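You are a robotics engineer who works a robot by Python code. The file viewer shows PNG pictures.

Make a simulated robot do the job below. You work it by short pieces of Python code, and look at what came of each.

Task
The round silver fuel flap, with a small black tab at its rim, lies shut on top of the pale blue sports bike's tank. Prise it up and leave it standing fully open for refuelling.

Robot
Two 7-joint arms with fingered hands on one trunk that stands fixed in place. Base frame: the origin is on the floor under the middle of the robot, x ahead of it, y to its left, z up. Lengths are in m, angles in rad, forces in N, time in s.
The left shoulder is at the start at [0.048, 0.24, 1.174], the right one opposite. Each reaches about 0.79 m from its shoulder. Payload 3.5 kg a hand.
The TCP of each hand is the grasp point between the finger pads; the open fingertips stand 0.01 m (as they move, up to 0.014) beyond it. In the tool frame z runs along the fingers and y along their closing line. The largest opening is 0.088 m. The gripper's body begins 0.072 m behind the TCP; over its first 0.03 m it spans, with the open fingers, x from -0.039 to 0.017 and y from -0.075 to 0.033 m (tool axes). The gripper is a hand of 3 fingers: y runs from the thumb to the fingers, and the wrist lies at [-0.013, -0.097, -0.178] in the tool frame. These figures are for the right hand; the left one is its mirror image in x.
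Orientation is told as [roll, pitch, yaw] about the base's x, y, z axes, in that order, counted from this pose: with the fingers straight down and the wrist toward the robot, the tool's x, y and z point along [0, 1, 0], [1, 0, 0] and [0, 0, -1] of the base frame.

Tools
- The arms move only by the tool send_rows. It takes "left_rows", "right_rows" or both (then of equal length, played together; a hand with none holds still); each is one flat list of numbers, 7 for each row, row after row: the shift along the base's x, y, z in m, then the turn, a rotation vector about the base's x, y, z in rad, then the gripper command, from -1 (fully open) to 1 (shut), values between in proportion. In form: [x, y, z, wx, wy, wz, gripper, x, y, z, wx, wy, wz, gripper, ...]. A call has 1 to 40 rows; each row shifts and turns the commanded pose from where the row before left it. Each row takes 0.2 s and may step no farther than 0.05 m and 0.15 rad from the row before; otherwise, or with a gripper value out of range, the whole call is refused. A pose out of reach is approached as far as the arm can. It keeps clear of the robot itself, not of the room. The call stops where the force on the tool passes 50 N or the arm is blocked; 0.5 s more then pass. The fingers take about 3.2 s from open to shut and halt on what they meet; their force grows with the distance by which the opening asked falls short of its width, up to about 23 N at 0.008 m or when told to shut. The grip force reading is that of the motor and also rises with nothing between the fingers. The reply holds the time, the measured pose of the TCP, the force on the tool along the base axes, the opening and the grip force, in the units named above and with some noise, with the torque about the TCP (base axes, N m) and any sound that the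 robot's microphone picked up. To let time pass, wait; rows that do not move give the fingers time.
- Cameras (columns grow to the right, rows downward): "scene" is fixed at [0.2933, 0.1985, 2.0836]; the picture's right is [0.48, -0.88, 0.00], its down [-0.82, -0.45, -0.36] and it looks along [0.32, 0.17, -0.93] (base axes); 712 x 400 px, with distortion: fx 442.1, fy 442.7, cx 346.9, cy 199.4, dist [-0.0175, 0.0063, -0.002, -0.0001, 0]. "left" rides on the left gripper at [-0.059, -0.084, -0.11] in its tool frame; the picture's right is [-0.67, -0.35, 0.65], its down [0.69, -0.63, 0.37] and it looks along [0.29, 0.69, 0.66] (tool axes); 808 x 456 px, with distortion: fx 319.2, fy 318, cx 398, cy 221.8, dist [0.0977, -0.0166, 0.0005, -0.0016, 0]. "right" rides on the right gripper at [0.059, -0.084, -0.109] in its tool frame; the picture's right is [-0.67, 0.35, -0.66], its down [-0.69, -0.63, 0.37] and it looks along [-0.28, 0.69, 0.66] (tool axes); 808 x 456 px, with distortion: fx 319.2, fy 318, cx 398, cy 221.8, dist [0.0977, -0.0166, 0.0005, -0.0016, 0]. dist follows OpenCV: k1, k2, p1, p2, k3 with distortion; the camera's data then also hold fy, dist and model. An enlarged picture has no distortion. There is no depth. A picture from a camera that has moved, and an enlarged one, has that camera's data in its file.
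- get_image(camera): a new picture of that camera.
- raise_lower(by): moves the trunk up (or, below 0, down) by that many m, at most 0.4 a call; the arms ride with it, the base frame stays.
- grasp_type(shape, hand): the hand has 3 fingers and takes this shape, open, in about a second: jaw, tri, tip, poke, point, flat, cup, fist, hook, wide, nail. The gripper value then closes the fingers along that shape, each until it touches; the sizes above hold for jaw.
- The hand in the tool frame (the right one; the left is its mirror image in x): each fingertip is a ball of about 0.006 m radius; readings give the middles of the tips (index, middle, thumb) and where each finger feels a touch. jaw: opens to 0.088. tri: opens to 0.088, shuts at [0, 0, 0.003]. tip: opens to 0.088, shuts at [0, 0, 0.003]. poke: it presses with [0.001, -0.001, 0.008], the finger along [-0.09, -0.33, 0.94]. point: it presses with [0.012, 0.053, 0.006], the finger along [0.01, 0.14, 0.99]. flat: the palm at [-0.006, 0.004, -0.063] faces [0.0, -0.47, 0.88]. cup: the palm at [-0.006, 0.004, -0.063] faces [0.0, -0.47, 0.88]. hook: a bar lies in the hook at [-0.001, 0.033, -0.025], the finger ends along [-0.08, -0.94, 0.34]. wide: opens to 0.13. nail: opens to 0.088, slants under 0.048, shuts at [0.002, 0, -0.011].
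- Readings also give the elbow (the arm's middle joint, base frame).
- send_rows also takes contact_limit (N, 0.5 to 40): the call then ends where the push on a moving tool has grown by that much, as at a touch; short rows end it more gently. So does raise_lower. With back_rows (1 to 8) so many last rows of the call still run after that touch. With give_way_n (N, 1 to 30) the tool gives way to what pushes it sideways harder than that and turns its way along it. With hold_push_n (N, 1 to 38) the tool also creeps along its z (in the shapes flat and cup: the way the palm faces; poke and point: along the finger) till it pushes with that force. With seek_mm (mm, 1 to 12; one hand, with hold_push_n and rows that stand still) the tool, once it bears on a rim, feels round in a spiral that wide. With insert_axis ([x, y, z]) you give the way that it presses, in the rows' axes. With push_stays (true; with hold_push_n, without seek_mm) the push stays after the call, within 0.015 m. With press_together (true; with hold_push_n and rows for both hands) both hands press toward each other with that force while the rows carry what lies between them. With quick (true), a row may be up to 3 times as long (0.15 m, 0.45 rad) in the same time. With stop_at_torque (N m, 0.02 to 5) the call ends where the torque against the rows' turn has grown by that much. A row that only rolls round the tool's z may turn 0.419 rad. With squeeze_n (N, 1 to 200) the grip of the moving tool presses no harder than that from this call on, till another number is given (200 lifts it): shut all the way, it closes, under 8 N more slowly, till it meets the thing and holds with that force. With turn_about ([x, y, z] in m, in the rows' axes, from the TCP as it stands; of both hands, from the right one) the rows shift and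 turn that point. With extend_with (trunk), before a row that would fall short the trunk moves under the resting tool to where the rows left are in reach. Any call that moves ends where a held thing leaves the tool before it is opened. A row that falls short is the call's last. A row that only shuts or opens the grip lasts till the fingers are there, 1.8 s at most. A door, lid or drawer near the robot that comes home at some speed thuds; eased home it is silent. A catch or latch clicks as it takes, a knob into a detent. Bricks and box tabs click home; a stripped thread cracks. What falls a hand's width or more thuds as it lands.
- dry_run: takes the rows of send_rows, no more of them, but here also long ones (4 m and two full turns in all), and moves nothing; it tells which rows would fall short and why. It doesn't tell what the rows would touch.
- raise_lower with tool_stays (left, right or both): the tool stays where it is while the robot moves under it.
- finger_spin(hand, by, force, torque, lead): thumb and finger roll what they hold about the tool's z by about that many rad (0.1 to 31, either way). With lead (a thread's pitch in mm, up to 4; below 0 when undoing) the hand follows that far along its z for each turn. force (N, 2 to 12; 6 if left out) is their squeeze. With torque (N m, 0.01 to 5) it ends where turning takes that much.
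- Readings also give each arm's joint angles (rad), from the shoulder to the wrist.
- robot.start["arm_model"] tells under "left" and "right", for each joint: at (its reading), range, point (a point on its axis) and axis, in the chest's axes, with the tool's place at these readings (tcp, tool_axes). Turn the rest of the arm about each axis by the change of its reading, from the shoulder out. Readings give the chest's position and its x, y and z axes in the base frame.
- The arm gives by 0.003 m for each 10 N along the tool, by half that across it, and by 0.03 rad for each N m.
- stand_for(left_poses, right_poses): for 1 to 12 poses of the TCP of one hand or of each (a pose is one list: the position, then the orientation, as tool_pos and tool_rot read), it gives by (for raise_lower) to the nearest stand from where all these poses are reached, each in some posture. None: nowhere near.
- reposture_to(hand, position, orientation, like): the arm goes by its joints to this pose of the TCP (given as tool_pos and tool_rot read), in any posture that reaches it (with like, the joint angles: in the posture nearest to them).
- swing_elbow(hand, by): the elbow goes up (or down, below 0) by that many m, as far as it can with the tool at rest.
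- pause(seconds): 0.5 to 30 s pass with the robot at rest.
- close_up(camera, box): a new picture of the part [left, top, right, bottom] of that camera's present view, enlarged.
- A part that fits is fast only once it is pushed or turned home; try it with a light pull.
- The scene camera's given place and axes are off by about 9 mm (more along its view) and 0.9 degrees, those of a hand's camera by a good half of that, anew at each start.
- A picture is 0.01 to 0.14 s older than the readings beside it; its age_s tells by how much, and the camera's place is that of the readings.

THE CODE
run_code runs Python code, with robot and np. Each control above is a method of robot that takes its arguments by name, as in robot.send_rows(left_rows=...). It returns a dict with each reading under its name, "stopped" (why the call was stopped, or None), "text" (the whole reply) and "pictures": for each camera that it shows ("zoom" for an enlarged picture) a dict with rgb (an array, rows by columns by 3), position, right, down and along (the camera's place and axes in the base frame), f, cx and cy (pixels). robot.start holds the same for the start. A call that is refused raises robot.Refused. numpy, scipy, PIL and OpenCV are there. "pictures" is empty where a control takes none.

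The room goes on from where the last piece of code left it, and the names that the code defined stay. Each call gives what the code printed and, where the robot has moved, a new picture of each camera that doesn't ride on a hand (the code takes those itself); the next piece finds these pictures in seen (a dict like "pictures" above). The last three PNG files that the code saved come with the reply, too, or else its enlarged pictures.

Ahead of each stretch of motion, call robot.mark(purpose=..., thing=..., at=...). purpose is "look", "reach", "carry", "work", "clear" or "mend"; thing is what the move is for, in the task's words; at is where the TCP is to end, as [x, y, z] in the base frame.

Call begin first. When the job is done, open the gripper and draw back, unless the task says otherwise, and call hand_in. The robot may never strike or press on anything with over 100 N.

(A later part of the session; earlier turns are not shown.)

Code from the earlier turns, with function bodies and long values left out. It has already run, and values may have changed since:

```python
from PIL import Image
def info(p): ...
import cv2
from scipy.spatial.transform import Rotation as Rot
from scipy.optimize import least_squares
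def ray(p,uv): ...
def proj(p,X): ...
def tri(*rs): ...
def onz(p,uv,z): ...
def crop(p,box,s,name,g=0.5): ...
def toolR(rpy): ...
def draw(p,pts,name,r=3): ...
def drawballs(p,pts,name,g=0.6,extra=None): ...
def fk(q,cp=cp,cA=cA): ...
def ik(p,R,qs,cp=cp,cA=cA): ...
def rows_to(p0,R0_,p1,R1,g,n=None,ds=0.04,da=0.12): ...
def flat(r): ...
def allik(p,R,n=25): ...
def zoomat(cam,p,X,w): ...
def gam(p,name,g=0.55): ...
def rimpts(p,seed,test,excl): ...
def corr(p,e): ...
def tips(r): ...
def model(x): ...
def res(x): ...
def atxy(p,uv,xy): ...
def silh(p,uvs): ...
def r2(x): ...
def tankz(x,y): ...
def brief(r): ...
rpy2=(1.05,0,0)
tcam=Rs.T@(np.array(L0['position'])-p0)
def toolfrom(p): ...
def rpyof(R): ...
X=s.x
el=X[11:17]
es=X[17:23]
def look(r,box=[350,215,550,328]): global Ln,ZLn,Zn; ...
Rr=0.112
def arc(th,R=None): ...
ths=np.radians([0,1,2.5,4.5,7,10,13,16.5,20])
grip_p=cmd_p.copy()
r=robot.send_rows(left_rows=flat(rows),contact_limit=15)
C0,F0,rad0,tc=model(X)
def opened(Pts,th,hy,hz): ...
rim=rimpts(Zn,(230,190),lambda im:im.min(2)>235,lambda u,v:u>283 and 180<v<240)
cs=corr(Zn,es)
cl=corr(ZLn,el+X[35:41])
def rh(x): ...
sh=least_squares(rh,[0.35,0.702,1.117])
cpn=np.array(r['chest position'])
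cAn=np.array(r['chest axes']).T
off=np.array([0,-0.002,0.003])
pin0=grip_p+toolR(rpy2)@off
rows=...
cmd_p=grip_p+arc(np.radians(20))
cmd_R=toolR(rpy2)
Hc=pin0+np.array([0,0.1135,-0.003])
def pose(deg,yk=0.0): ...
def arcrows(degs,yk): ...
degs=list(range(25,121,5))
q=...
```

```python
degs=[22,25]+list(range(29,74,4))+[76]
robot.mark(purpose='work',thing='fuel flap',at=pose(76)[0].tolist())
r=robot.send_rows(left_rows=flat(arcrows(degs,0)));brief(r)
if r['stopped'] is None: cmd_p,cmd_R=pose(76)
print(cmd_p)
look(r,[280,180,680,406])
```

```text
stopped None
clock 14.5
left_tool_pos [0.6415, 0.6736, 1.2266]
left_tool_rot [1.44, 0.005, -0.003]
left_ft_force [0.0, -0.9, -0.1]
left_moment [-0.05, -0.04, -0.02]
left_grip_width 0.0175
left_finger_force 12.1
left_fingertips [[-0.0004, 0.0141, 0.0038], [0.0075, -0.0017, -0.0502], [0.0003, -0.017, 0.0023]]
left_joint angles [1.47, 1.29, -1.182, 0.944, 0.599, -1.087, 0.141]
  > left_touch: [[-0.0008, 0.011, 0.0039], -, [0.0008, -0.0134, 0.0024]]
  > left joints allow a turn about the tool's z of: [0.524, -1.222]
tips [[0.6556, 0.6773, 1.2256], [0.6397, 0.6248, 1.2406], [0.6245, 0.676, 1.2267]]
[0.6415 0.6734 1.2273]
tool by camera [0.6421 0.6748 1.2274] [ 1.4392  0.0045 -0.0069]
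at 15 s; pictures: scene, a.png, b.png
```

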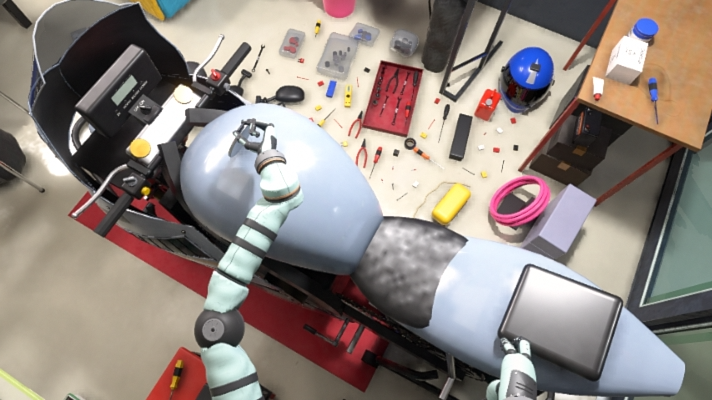

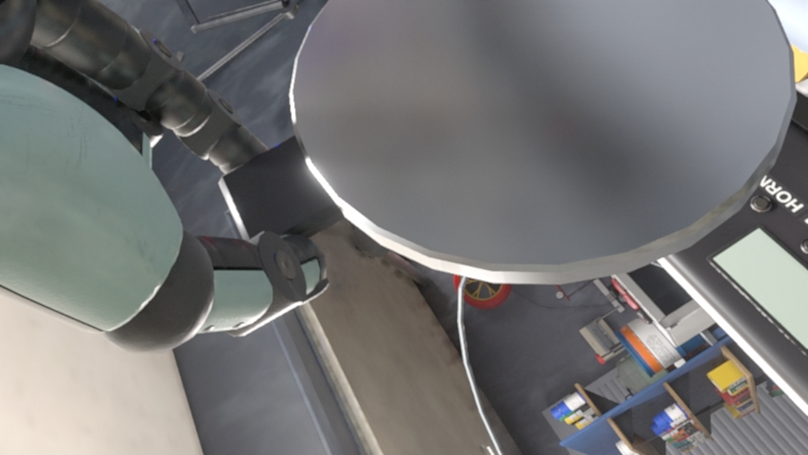

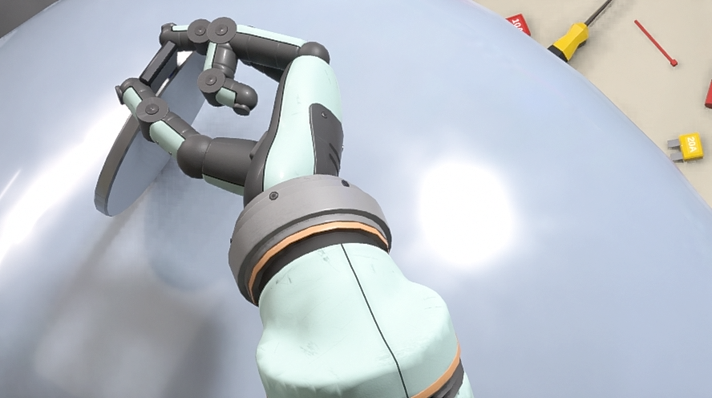

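```python
degs=[78,80,82,84,86]+list(np.arange(87.25,118,1.25))
robot.mark(purpose='work',thing='fuel flap',at=pose(105)[0].tolist())
r=robot.send_rows(left_rows=flat(arcrows(degs,0)),contact_limit=4);brief(r)
def angle_of(r):
    v=np.array(r['left_tool_pos'])+toolR(r['left_tool_rot'])@off-Hc;v0=pin0-Hc
    return np.degrees(np.arctan2(v[2],-v[1])-np.arctan2(v0[2],-v0[1]))
print(angle_of(r))
def look2():
    global Ln,Zn
    Ln=robot.get_image(camera='left')['pictures']['left'];gam(Ln,'a.png',0.8)
    Zn=robot.close_up(camera='scene',box=[180,95,319,173])['pictures']['zoom'];gam(Zn,'b.png',0.8)
look2()
```

```text
stopped stopped in row 26 (left hand): the force on the tool changed by as much as was asked; the commanded pose now lies on the row's line, as far along as the tool got
clock 20.2
left_tool_pos [0.6404, 0.7403, 1.2222]
left_tool_rot [1.619, -0.004, -0.002]
left_ft_force [-2.3, 0.1, 1.6]
left_moment [-0.03, 0.02, -0.05]
left_grip_width 0.0118
left_finger_force 11.2
left_fingertips [[-0.0017, 0.0033, 0.0008], [0.0075, -0.0017, -0.0502], [-0.0012, -0.0081, -0.0003]]
left_joint angles [1.443, 1.201, -1.257, 0.595, 0.271, -0.733, 0.148]
  > left_touch: [[-0.0033, 0.0119, -0.0172], -, [-0.0002, -0.0115, -0.0169]]
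  > left joints allow a turn about the tool's z of: [0.175, -0.524]
  > stopped in row 26 (left hand): the force on the tool changed by as much as was asked; the commanded pose now lies on the row's line, as far along as the tool got
tips [[0.6437, 0.7412, 1.2206], [0.6386, 0.6898, 1.2273], [0.6323, 0.7401, 1.221]]
110.2253105839132
at 20 s; pictures: scene, a.png, b.png
```

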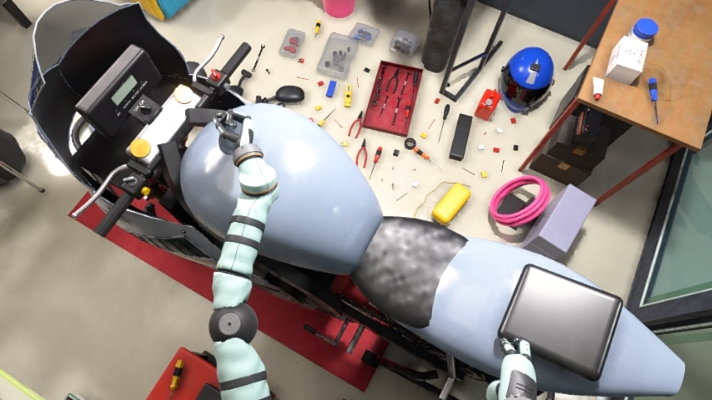

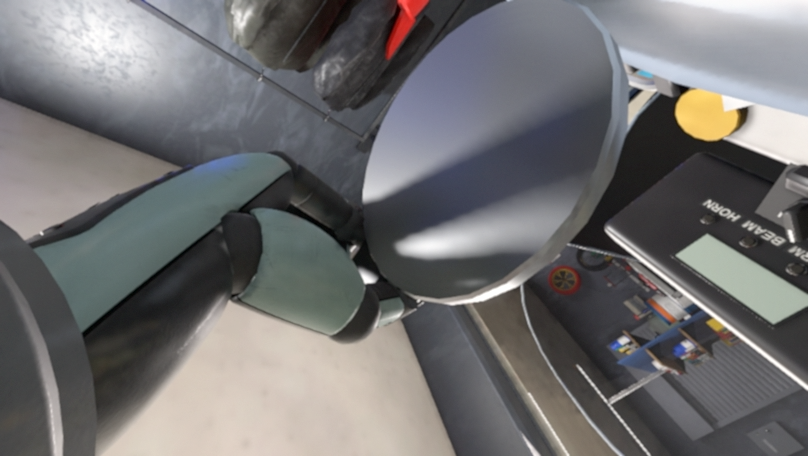

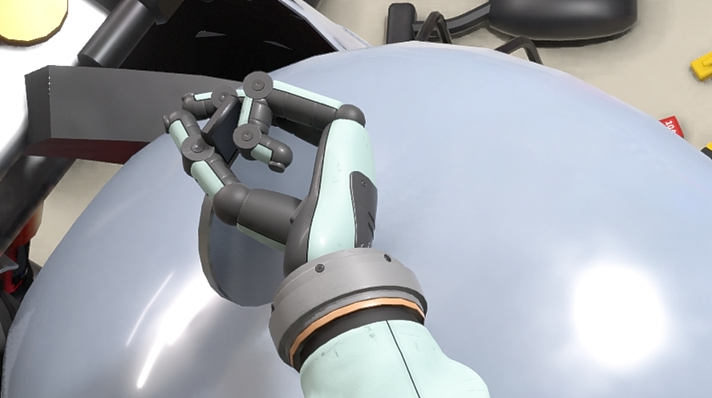

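```python
rstop=r
hy,hz=sh.x[1:]
aa=np.linspace(0,2*np.pi,60)
def disc(zoff,rad): return C0+np.stack([rad*np.cos(aa),rad*np.sin(aa),0*aa+zoff],1)
def fitang(obs,zoff=-0.006,rad=0.0487):
    def f(x):
        out=[]
        for p,uvs in obs:
            C=opened(C0+[x[3],0,zoff],*x[:3])[0];n=Rot.from_rotvec([-x[0],0,0]).apply([0,0,1.])
            for uv in uvs:
                o,d=ray(p,uv);Y=o+d*((C-o)@n)/(d@n);out.append((np.linalg.norm(Y-C)-rad)/0.0007)
        return out+[(x[1]-hy)/0.002,(x[2]-hz)/0.002,x[3]/0.001]
    s=least_squares(f,[1.75,hy,hz,0]);return np.degrees(s.x[0]),s.x,s.cost,np.degrees(np.sqrt(np.linalg.inv(s.jac.T@s.jac)[0,0]))
cl=corr(Ln,el+X[35:41])
fa=fitang([(cl,[(363,205),(372,152),(402,96),(440,48),(480,14),(590,18),(611,60),(610,120),(588,185),(548,243),(505,279),(455,298),(410,293),(375,260)])]);print(fa)
print('at 76:',fitang([(corr(ZLn,el+X[35:41]),[(295,90),(309,155),(345,203),(400,240),(470,263),(550,268),(630,252),(700,218),(757,167),(788,100),(785,40),(305,35)])]))
for p,nm in((cl,'a.png'),(corr(Zn,es),'b.png')):
    im=p['rgb'].copy()
    for u,v in proj(p,opened(np.r_[disc(-0.006,0.0487),tc],*fa[1][:3])): cv2.circle(im,(int(u),int(v)),1,(255,0,0),-1)
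    Image.fromarray(im).save(nm)
```

```text
(np.float64(96.5383708407725), array([ 1.6849,  0.703 ,  1.1152, -0.0002]), np.float64(7.54647243484533), np.float64(0.4749490336105573))
at 76: (np.float64(73.90747061221282), array([ 1.2899,  0.7031,  1.1162, -0.0008]), np.float64(2.599693478598486), np.float64(1.2188715602054663))
at 20 s; pictures: a.png, b.png
```

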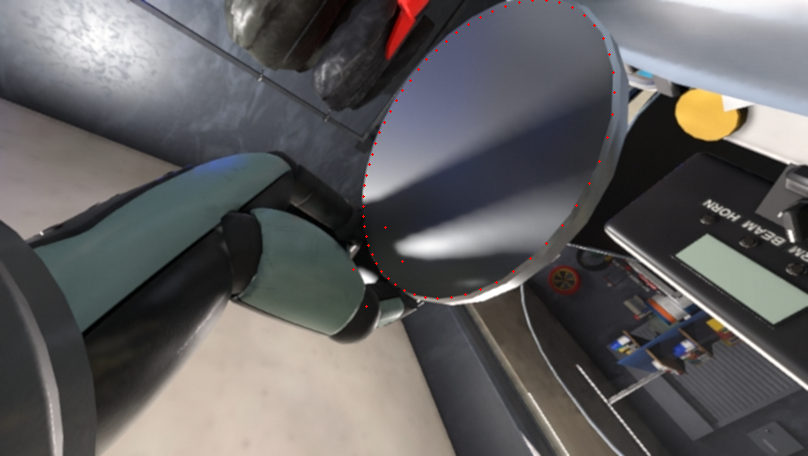

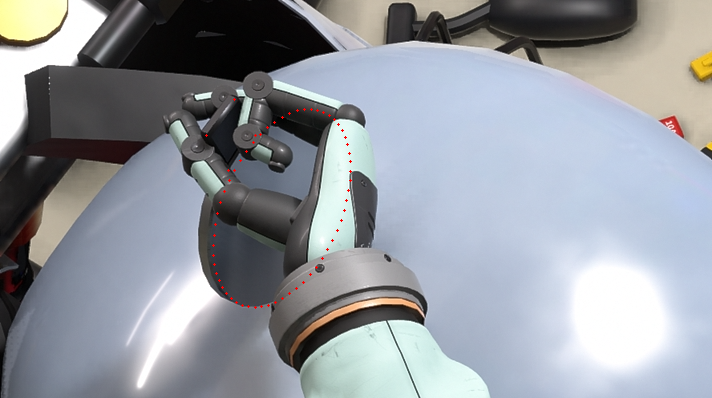

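```python
cur=np.array(r['left_tool_pos'])
rows=[[0,0,0,0,0,0,0.15],[0,-0.008,0.001,0,0,0,0.15],[0,-0.014,0,0,0,0,0.15],[0,-0.014,0,0,0,0,0.15],[0,-0.008,-0.001,0,0,0,0.15]]
robot.mark(purpose='clear',thing="the fuel flap's black tab",at=(cur+np.sum(rows,0)[:3]).tolist())
r=robot.send_rows(left_rows=flat(rows));brief(r)
look2()
```

```text
stopped None
clock 22.8
left_tool_pos [0.6431, 0.6926, 1.2229]
left_tool_rot [1.619, -0.003, -0.002]
left_ft_force [0.1, -0.2, 0.2]
left_moment [0.01, -0.03, -0.01]
left_grip_width 0.0376
left_finger_force 0.1
left_fingertips [[0.0003, 0.0244, 0.0024], [0.0072, -0.0022, -0.0391], [0.0003, -0.0261, 0.0015]]
left_joint angles [1.4, 1.272, -1.194, 0.894, 0.33, -0.997, 0.222]
  > left joints allow a turn about the tool's z of: [0.698, -0.873]
tips [[0.6675, 0.6949, 1.2234], [0.6408, 0.6532, 1.2282], [0.617, 0.6941, 1.2232]]
at 23 s; pictures: scene, a.png, b.png
```

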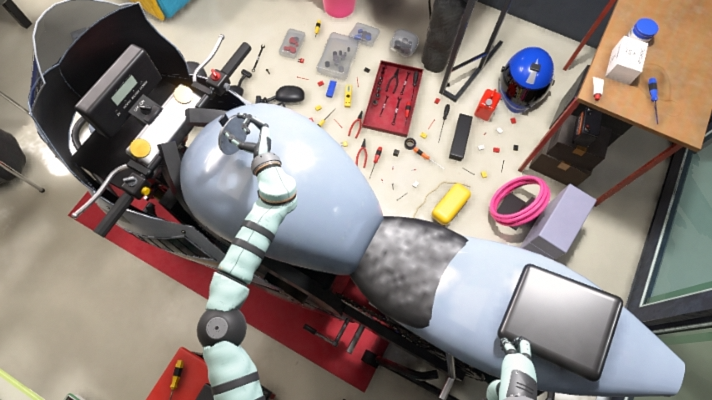

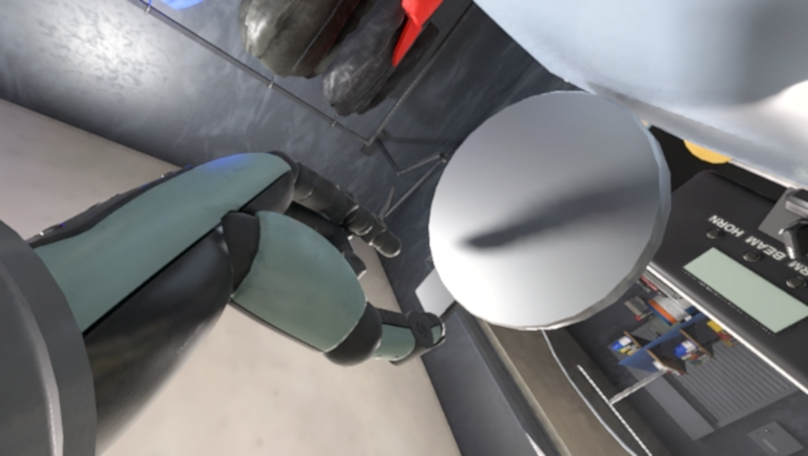

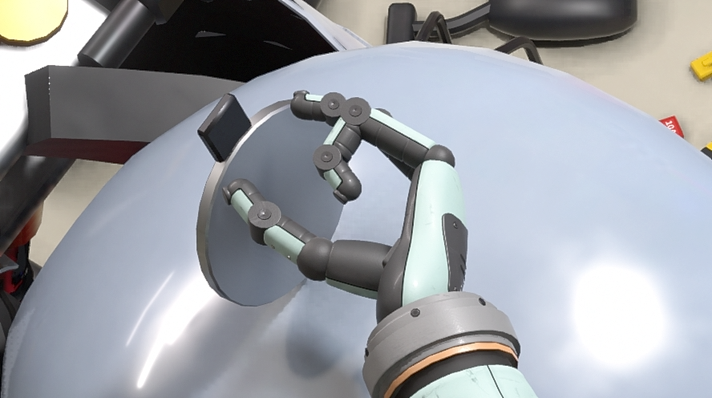

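```python
ZnA=Zn;LnA=Ln
cl=corr(Ln,el+X[35:41])
fa=fitang([(cl,[(429,225),(436,187),(457,150),(490,118),(525,99),(565,91),(610,100),(645,133),(660,190),(648,240),(615,288),(570,318),(520,328),(475,315),(443,280)])]);print(fa)
def tabang(Z,uvs):
    f=lambda x:(proj(corr(Z,es),opened(tc[[1,2]],x[0],hy,hz))-np.array(uvs)).ravel()
    s=least_squares(f,[1.7]);return np.degrees(s.x[0]),s.fun
print(tabang(Zn,[(227,94),(197,131)]))
crop(Zn,(170,70,330,200),5,'a.png',0.6)
cur=np.array(r['left_tool_pos']);curR=toolR(r['left_tool_rot'])
Rp=toolR((1.45,0,-0.2));pp=np.array([0.645,0.690,1.193])
print('cam',pp+Rp@tcam,'tips',pp+np.array(r['left_fingertips'])@Rp.T)
print(robot.dry_run(left_rows=flat(rows_to(cur,curR,pp,Rp,0.15,n=3)+[[0,0.01,-0.002,0,0,0,0.15]]*4))['text'])
```

```text
(np.float64(98.14982533846573), array([ 1.713 ,  0.7024,  1.117 , -0.0008]), np.float64(3.4928996220526), np.float64(0.7674809830914147))
(np.float64(97.80997736294015), array([-1.6356,  1.4214,  0.9338,  0.3695]))
cam [0.5373 0.5924 1.1482] tips [[0.6694 0.6875 1.193 ]
 [0.6353 0.6532 1.2049]
 [0.6197 0.6967 1.1931]]
every row is in reach
left fingertips at the last pose, as now bent (base frame): [[0.667, 0.73, 1.183], [0.633, 0.695, 1.195], [0.618, 0.739, 1.184]]
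at 23 s; pictures: scene, a.png
```

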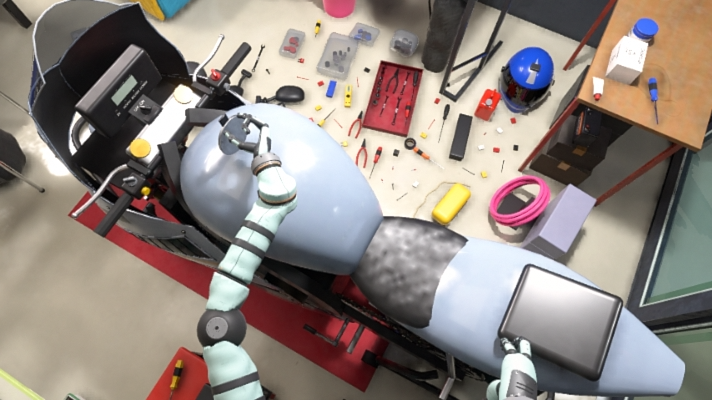

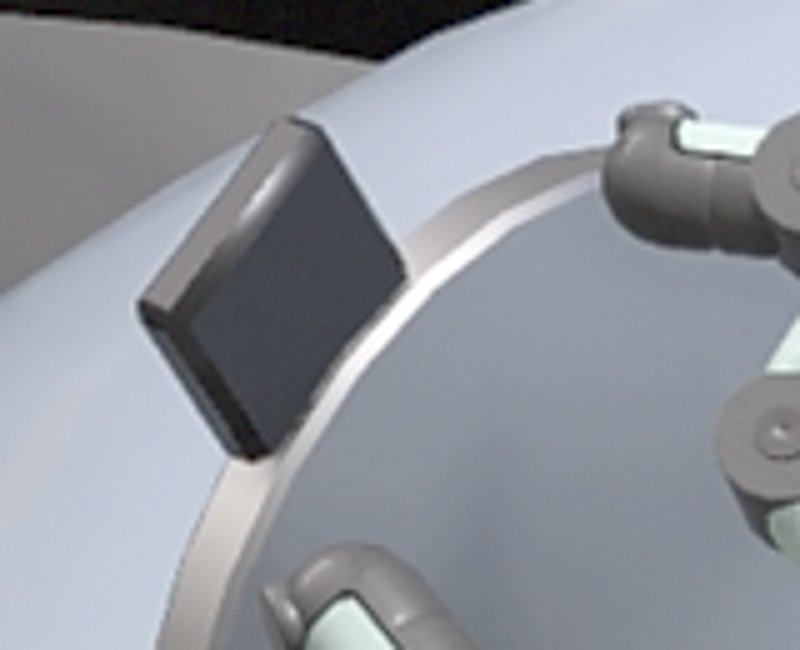

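```python
rows=[[0,0.001,-0.009,-0.05,0,0,0.15],[0,0.002,-0.011,-0.06,0,0,0.15],[0,0.003,-0.006,-0.04,0,0,0.15],[0,0.003,-0.001,0,0,0,0.15]]+[[0,0.0015,-0.0003,0,0,0,0.15]]*20
robot.mark(purpose='work',thing='fuel flap',at=(cur+np.sum(rows,0)[:3]).tolist())
r=robot.send_rows(left_rows=flat(rows),contact_limit=4);brief(r)
look2()
```

```text
stopped stopped in row 7 (left hand): the force on the tool changed by as much as was asked; the commanded pose now lies on the row's line, as far along as the tool got
clock 25.2
left_tool_pos [0.6431, 0.7018, 1.194]
left_tool_rot [1.472, 0.001, -0.004]
left_ft_force [-0.7, -1.8, -0.5]
left_moment [-0.01, 0.01, 0.0]
left_grip_width 0.0376
left_finger_force 0.1
left_fingertips [[0.0003, 0.0244, 0.0024], [0.0072, -0.0022, -0.0391], [0.0003, -0.0261, 0.0015]]
left_joint angles [1.386, 1.253, -1.161, 0.824, 0.463, -0.941, 0.164]
  > left_touch: [[-0.0021, 0.0262, 0.01], -, -]
  > left joints allow a turn about the tool's z of: [0.524, -0.873]
  > stopped in row 7 (left hand): the force on the tool changed by as much as was asked; the commanded pose now lies on the row's line, as far along as the tool got
tips [[0.6675, 0.7041, 1.194], [0.6408, 0.6636, 1.205], [0.617, 0.7034, 1.1942]]
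at 25 s; pictures: scene, a.png, b.png
```

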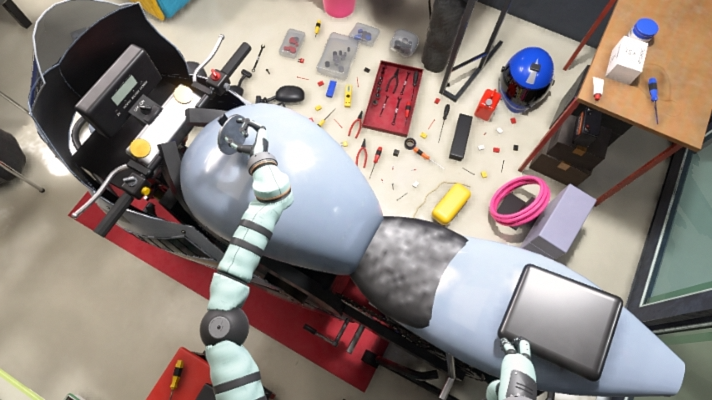

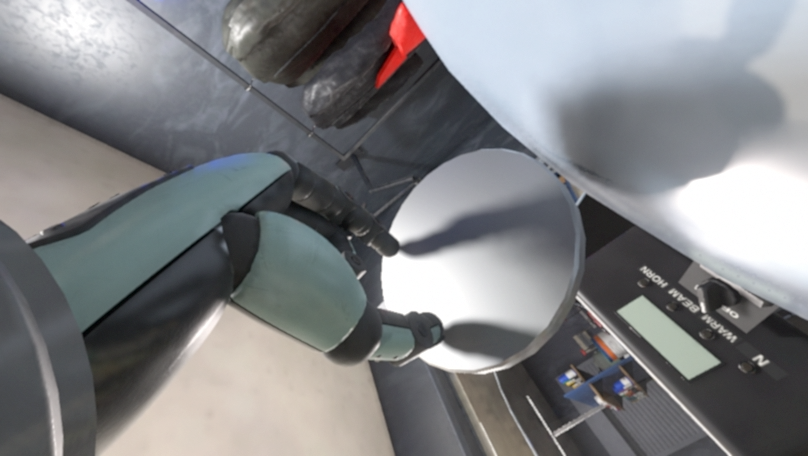

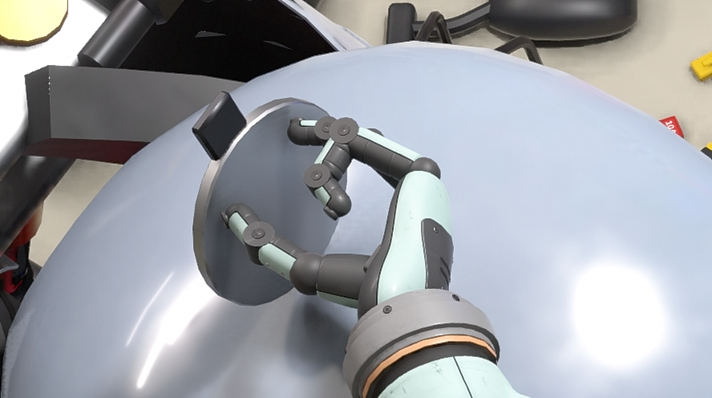

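```python
print(tabang(Zn,[(222,91),(192,128)]))
ZnB=Zn
cur=np.array(r['left_tool_pos'])
rows=[[0,0.0008,-0.00016,0,0,0,0.15]]*25
robot.mark(purpose='work',thing='fuel flap',at=(cur+np.sum(rows,0)[:3]).tolist())
r=robot.send_rows(left_rows=flat(rows),contact_limit=8);brief(r)
look2()
```

```text
(np.float64(99.2847886003205), array([-1.9739,  2.385 ,  0.5917,  1.2792]))
stopped stopped in row 9 (left hand): the force on the tool changed by as much as was asked; the commanded pose now lies on the row's line, as far along as the tool got
clock 27.4
left_tool_pos [0.6429, 0.7022, 1.1941]
left_tool_rot [1.473, 0.003, 0.0]
left_ft_force [-0.1, -2.5, -0.5]
left_moment [-0.02, 0.0, 0.03]
left_grip_width 0.0395
left_finger_force 0.1
left_fingertips [[0.0, 0.0261, 0.0026], [0.0072, -0.0022, -0.0391], [0.0005, -0.0252, 0.002]]
left_joint angles [1.384, 1.25, -1.157, 0.819, 0.461, -0.937, 0.161]
  > left_touch: [[-0.0032, 0.0282, 0.0103], -, [-0.0026, -0.0273, 0.0084]]
  > left joints allow a turn about the tool's z of: [0.524, -0.873]
  > stopped in row 9 (left hand): the force on the tool changed by as much as was asked; the commanded pose now lies on the row's line, as far along as the tool got
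tips [[0.669, 0.7048, 1.1938], [0.6407, 0.664, 1.2051], [0.6177, 0.7042, 1.1945]]
at 27 s; pictures: scene, a.png, b.png
```

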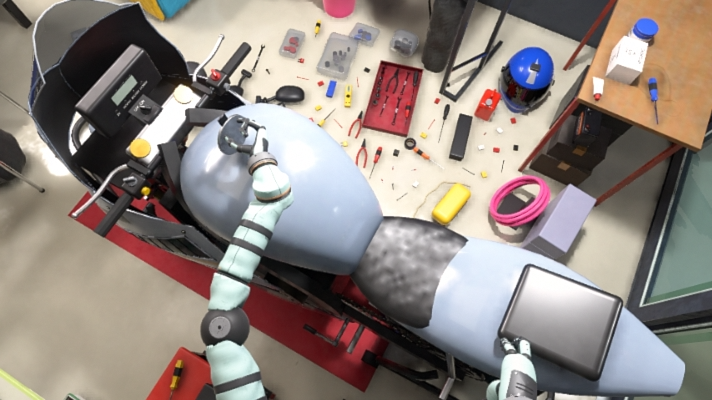

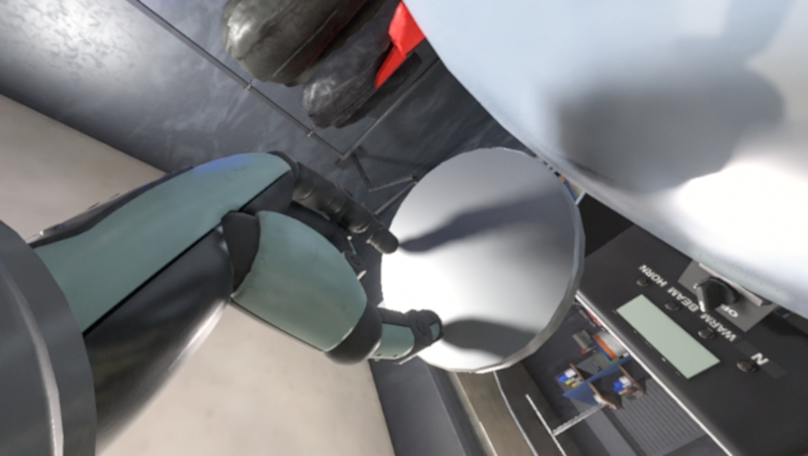

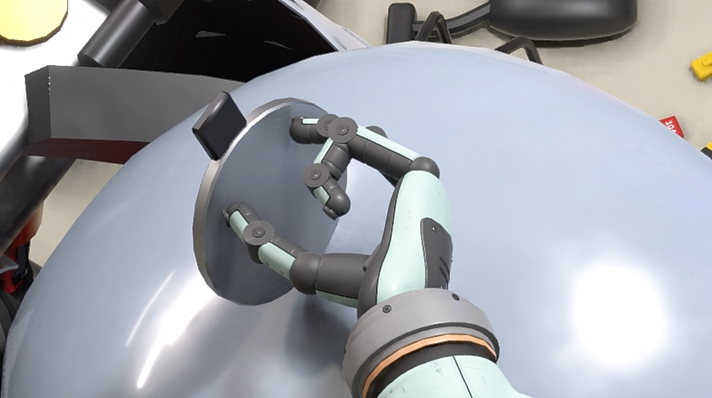

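```python
cur=np.array(r['left_tool_pos'])
rows=[[0,-0.008,0.002,0,0,0,0.15],[-0.003,-0.018,0.008,-0.03,0,0,0.0]]+[[-0.018,-0.022,0.018,-0.06,0,0,g_] for g_ in (-0.3,-0.6,-1,-1,-1,-1)]+[[-0.009,-0.01,0.009,-0.03,0,0,-1]]
print(robot.dry_run(left_rows=flat(rows))['text'])
robot.mark(purpose='clear',thing='fuel flap',at=(cur+np.sum(rows,0)[:3]).tolist())
r=robot.send_rows(left_rows=flat(rows));brief(r)
Za=robot.close_up(camera='scene',box=[180,95,319,173])['pictures']['zoom'];gam(Za,'c.png',0.8)
robot.pause(seconds=2)
look2()
```

```text
every row is in reach
left fingertips at the last pose, as now bent (base frame): [[0.547, 0.54, 1.32], [0.518, 0.507, 1.346], [0.496, 0.54, 1.32]]
stopped None
clock 29.7
left_tool_pos [0.5193, 0.5384, 1.3215]
left_tool_rot [1.056, -0.003, -0.003]
left_ft_force [0.9, -0.1, 0.1]
left_moment [-0.05, 0.01, -0.01]
left_grip_width 0.0758
left_finger_force 0.1
left_fingertips [[0.0012, 0.0487, 0.0017], [0.0072, -0.0022, -0.0391], [-0.0004, -0.0501, 0.0014]]
left_joint angles [1.606, 1.546, -0.892, 1.604, 1.386, -1.965, 0.466]
  > left joints allow a turn about the tool's z of: [1.571, -2.618]
tips [[0.568, 0.5403, 1.3219], [0.5169, 0.5079, 1.347], [0.4692, 0.5396, 1.3203]]
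at 35 s; pictures: scene, c.png, a.png, b.png
```

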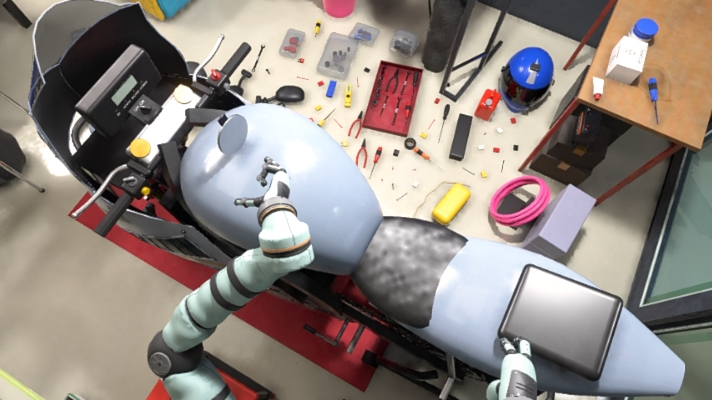

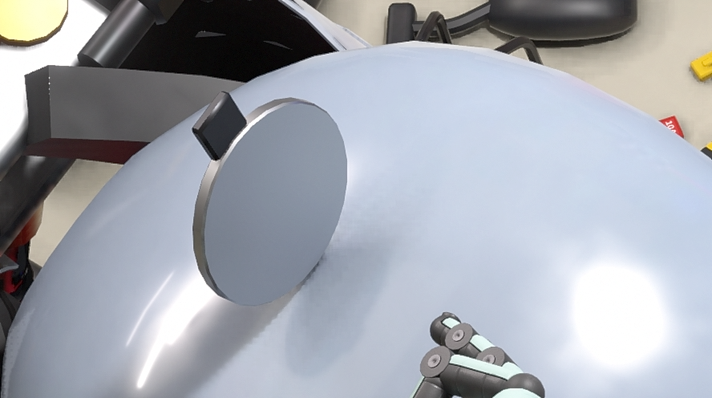

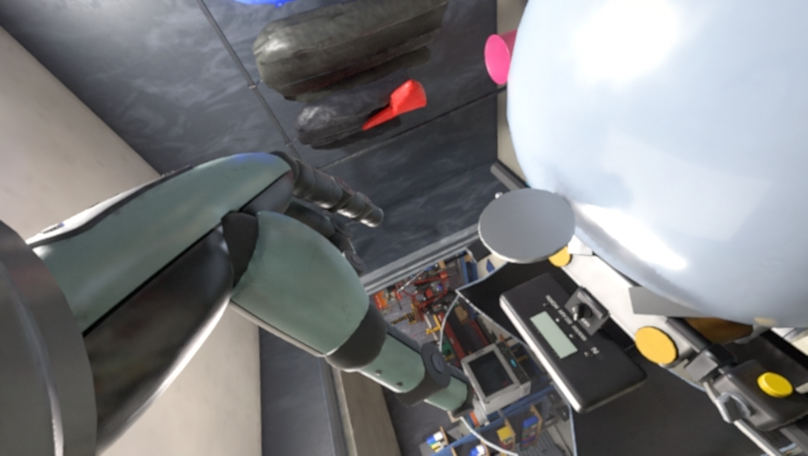

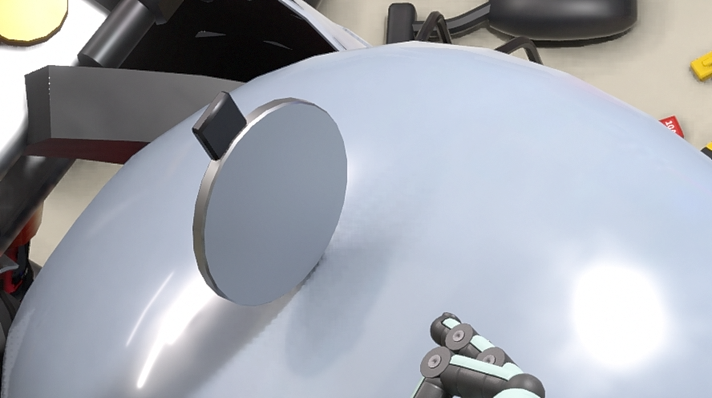

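Request:
hand_in()

```text
Handed in.
```

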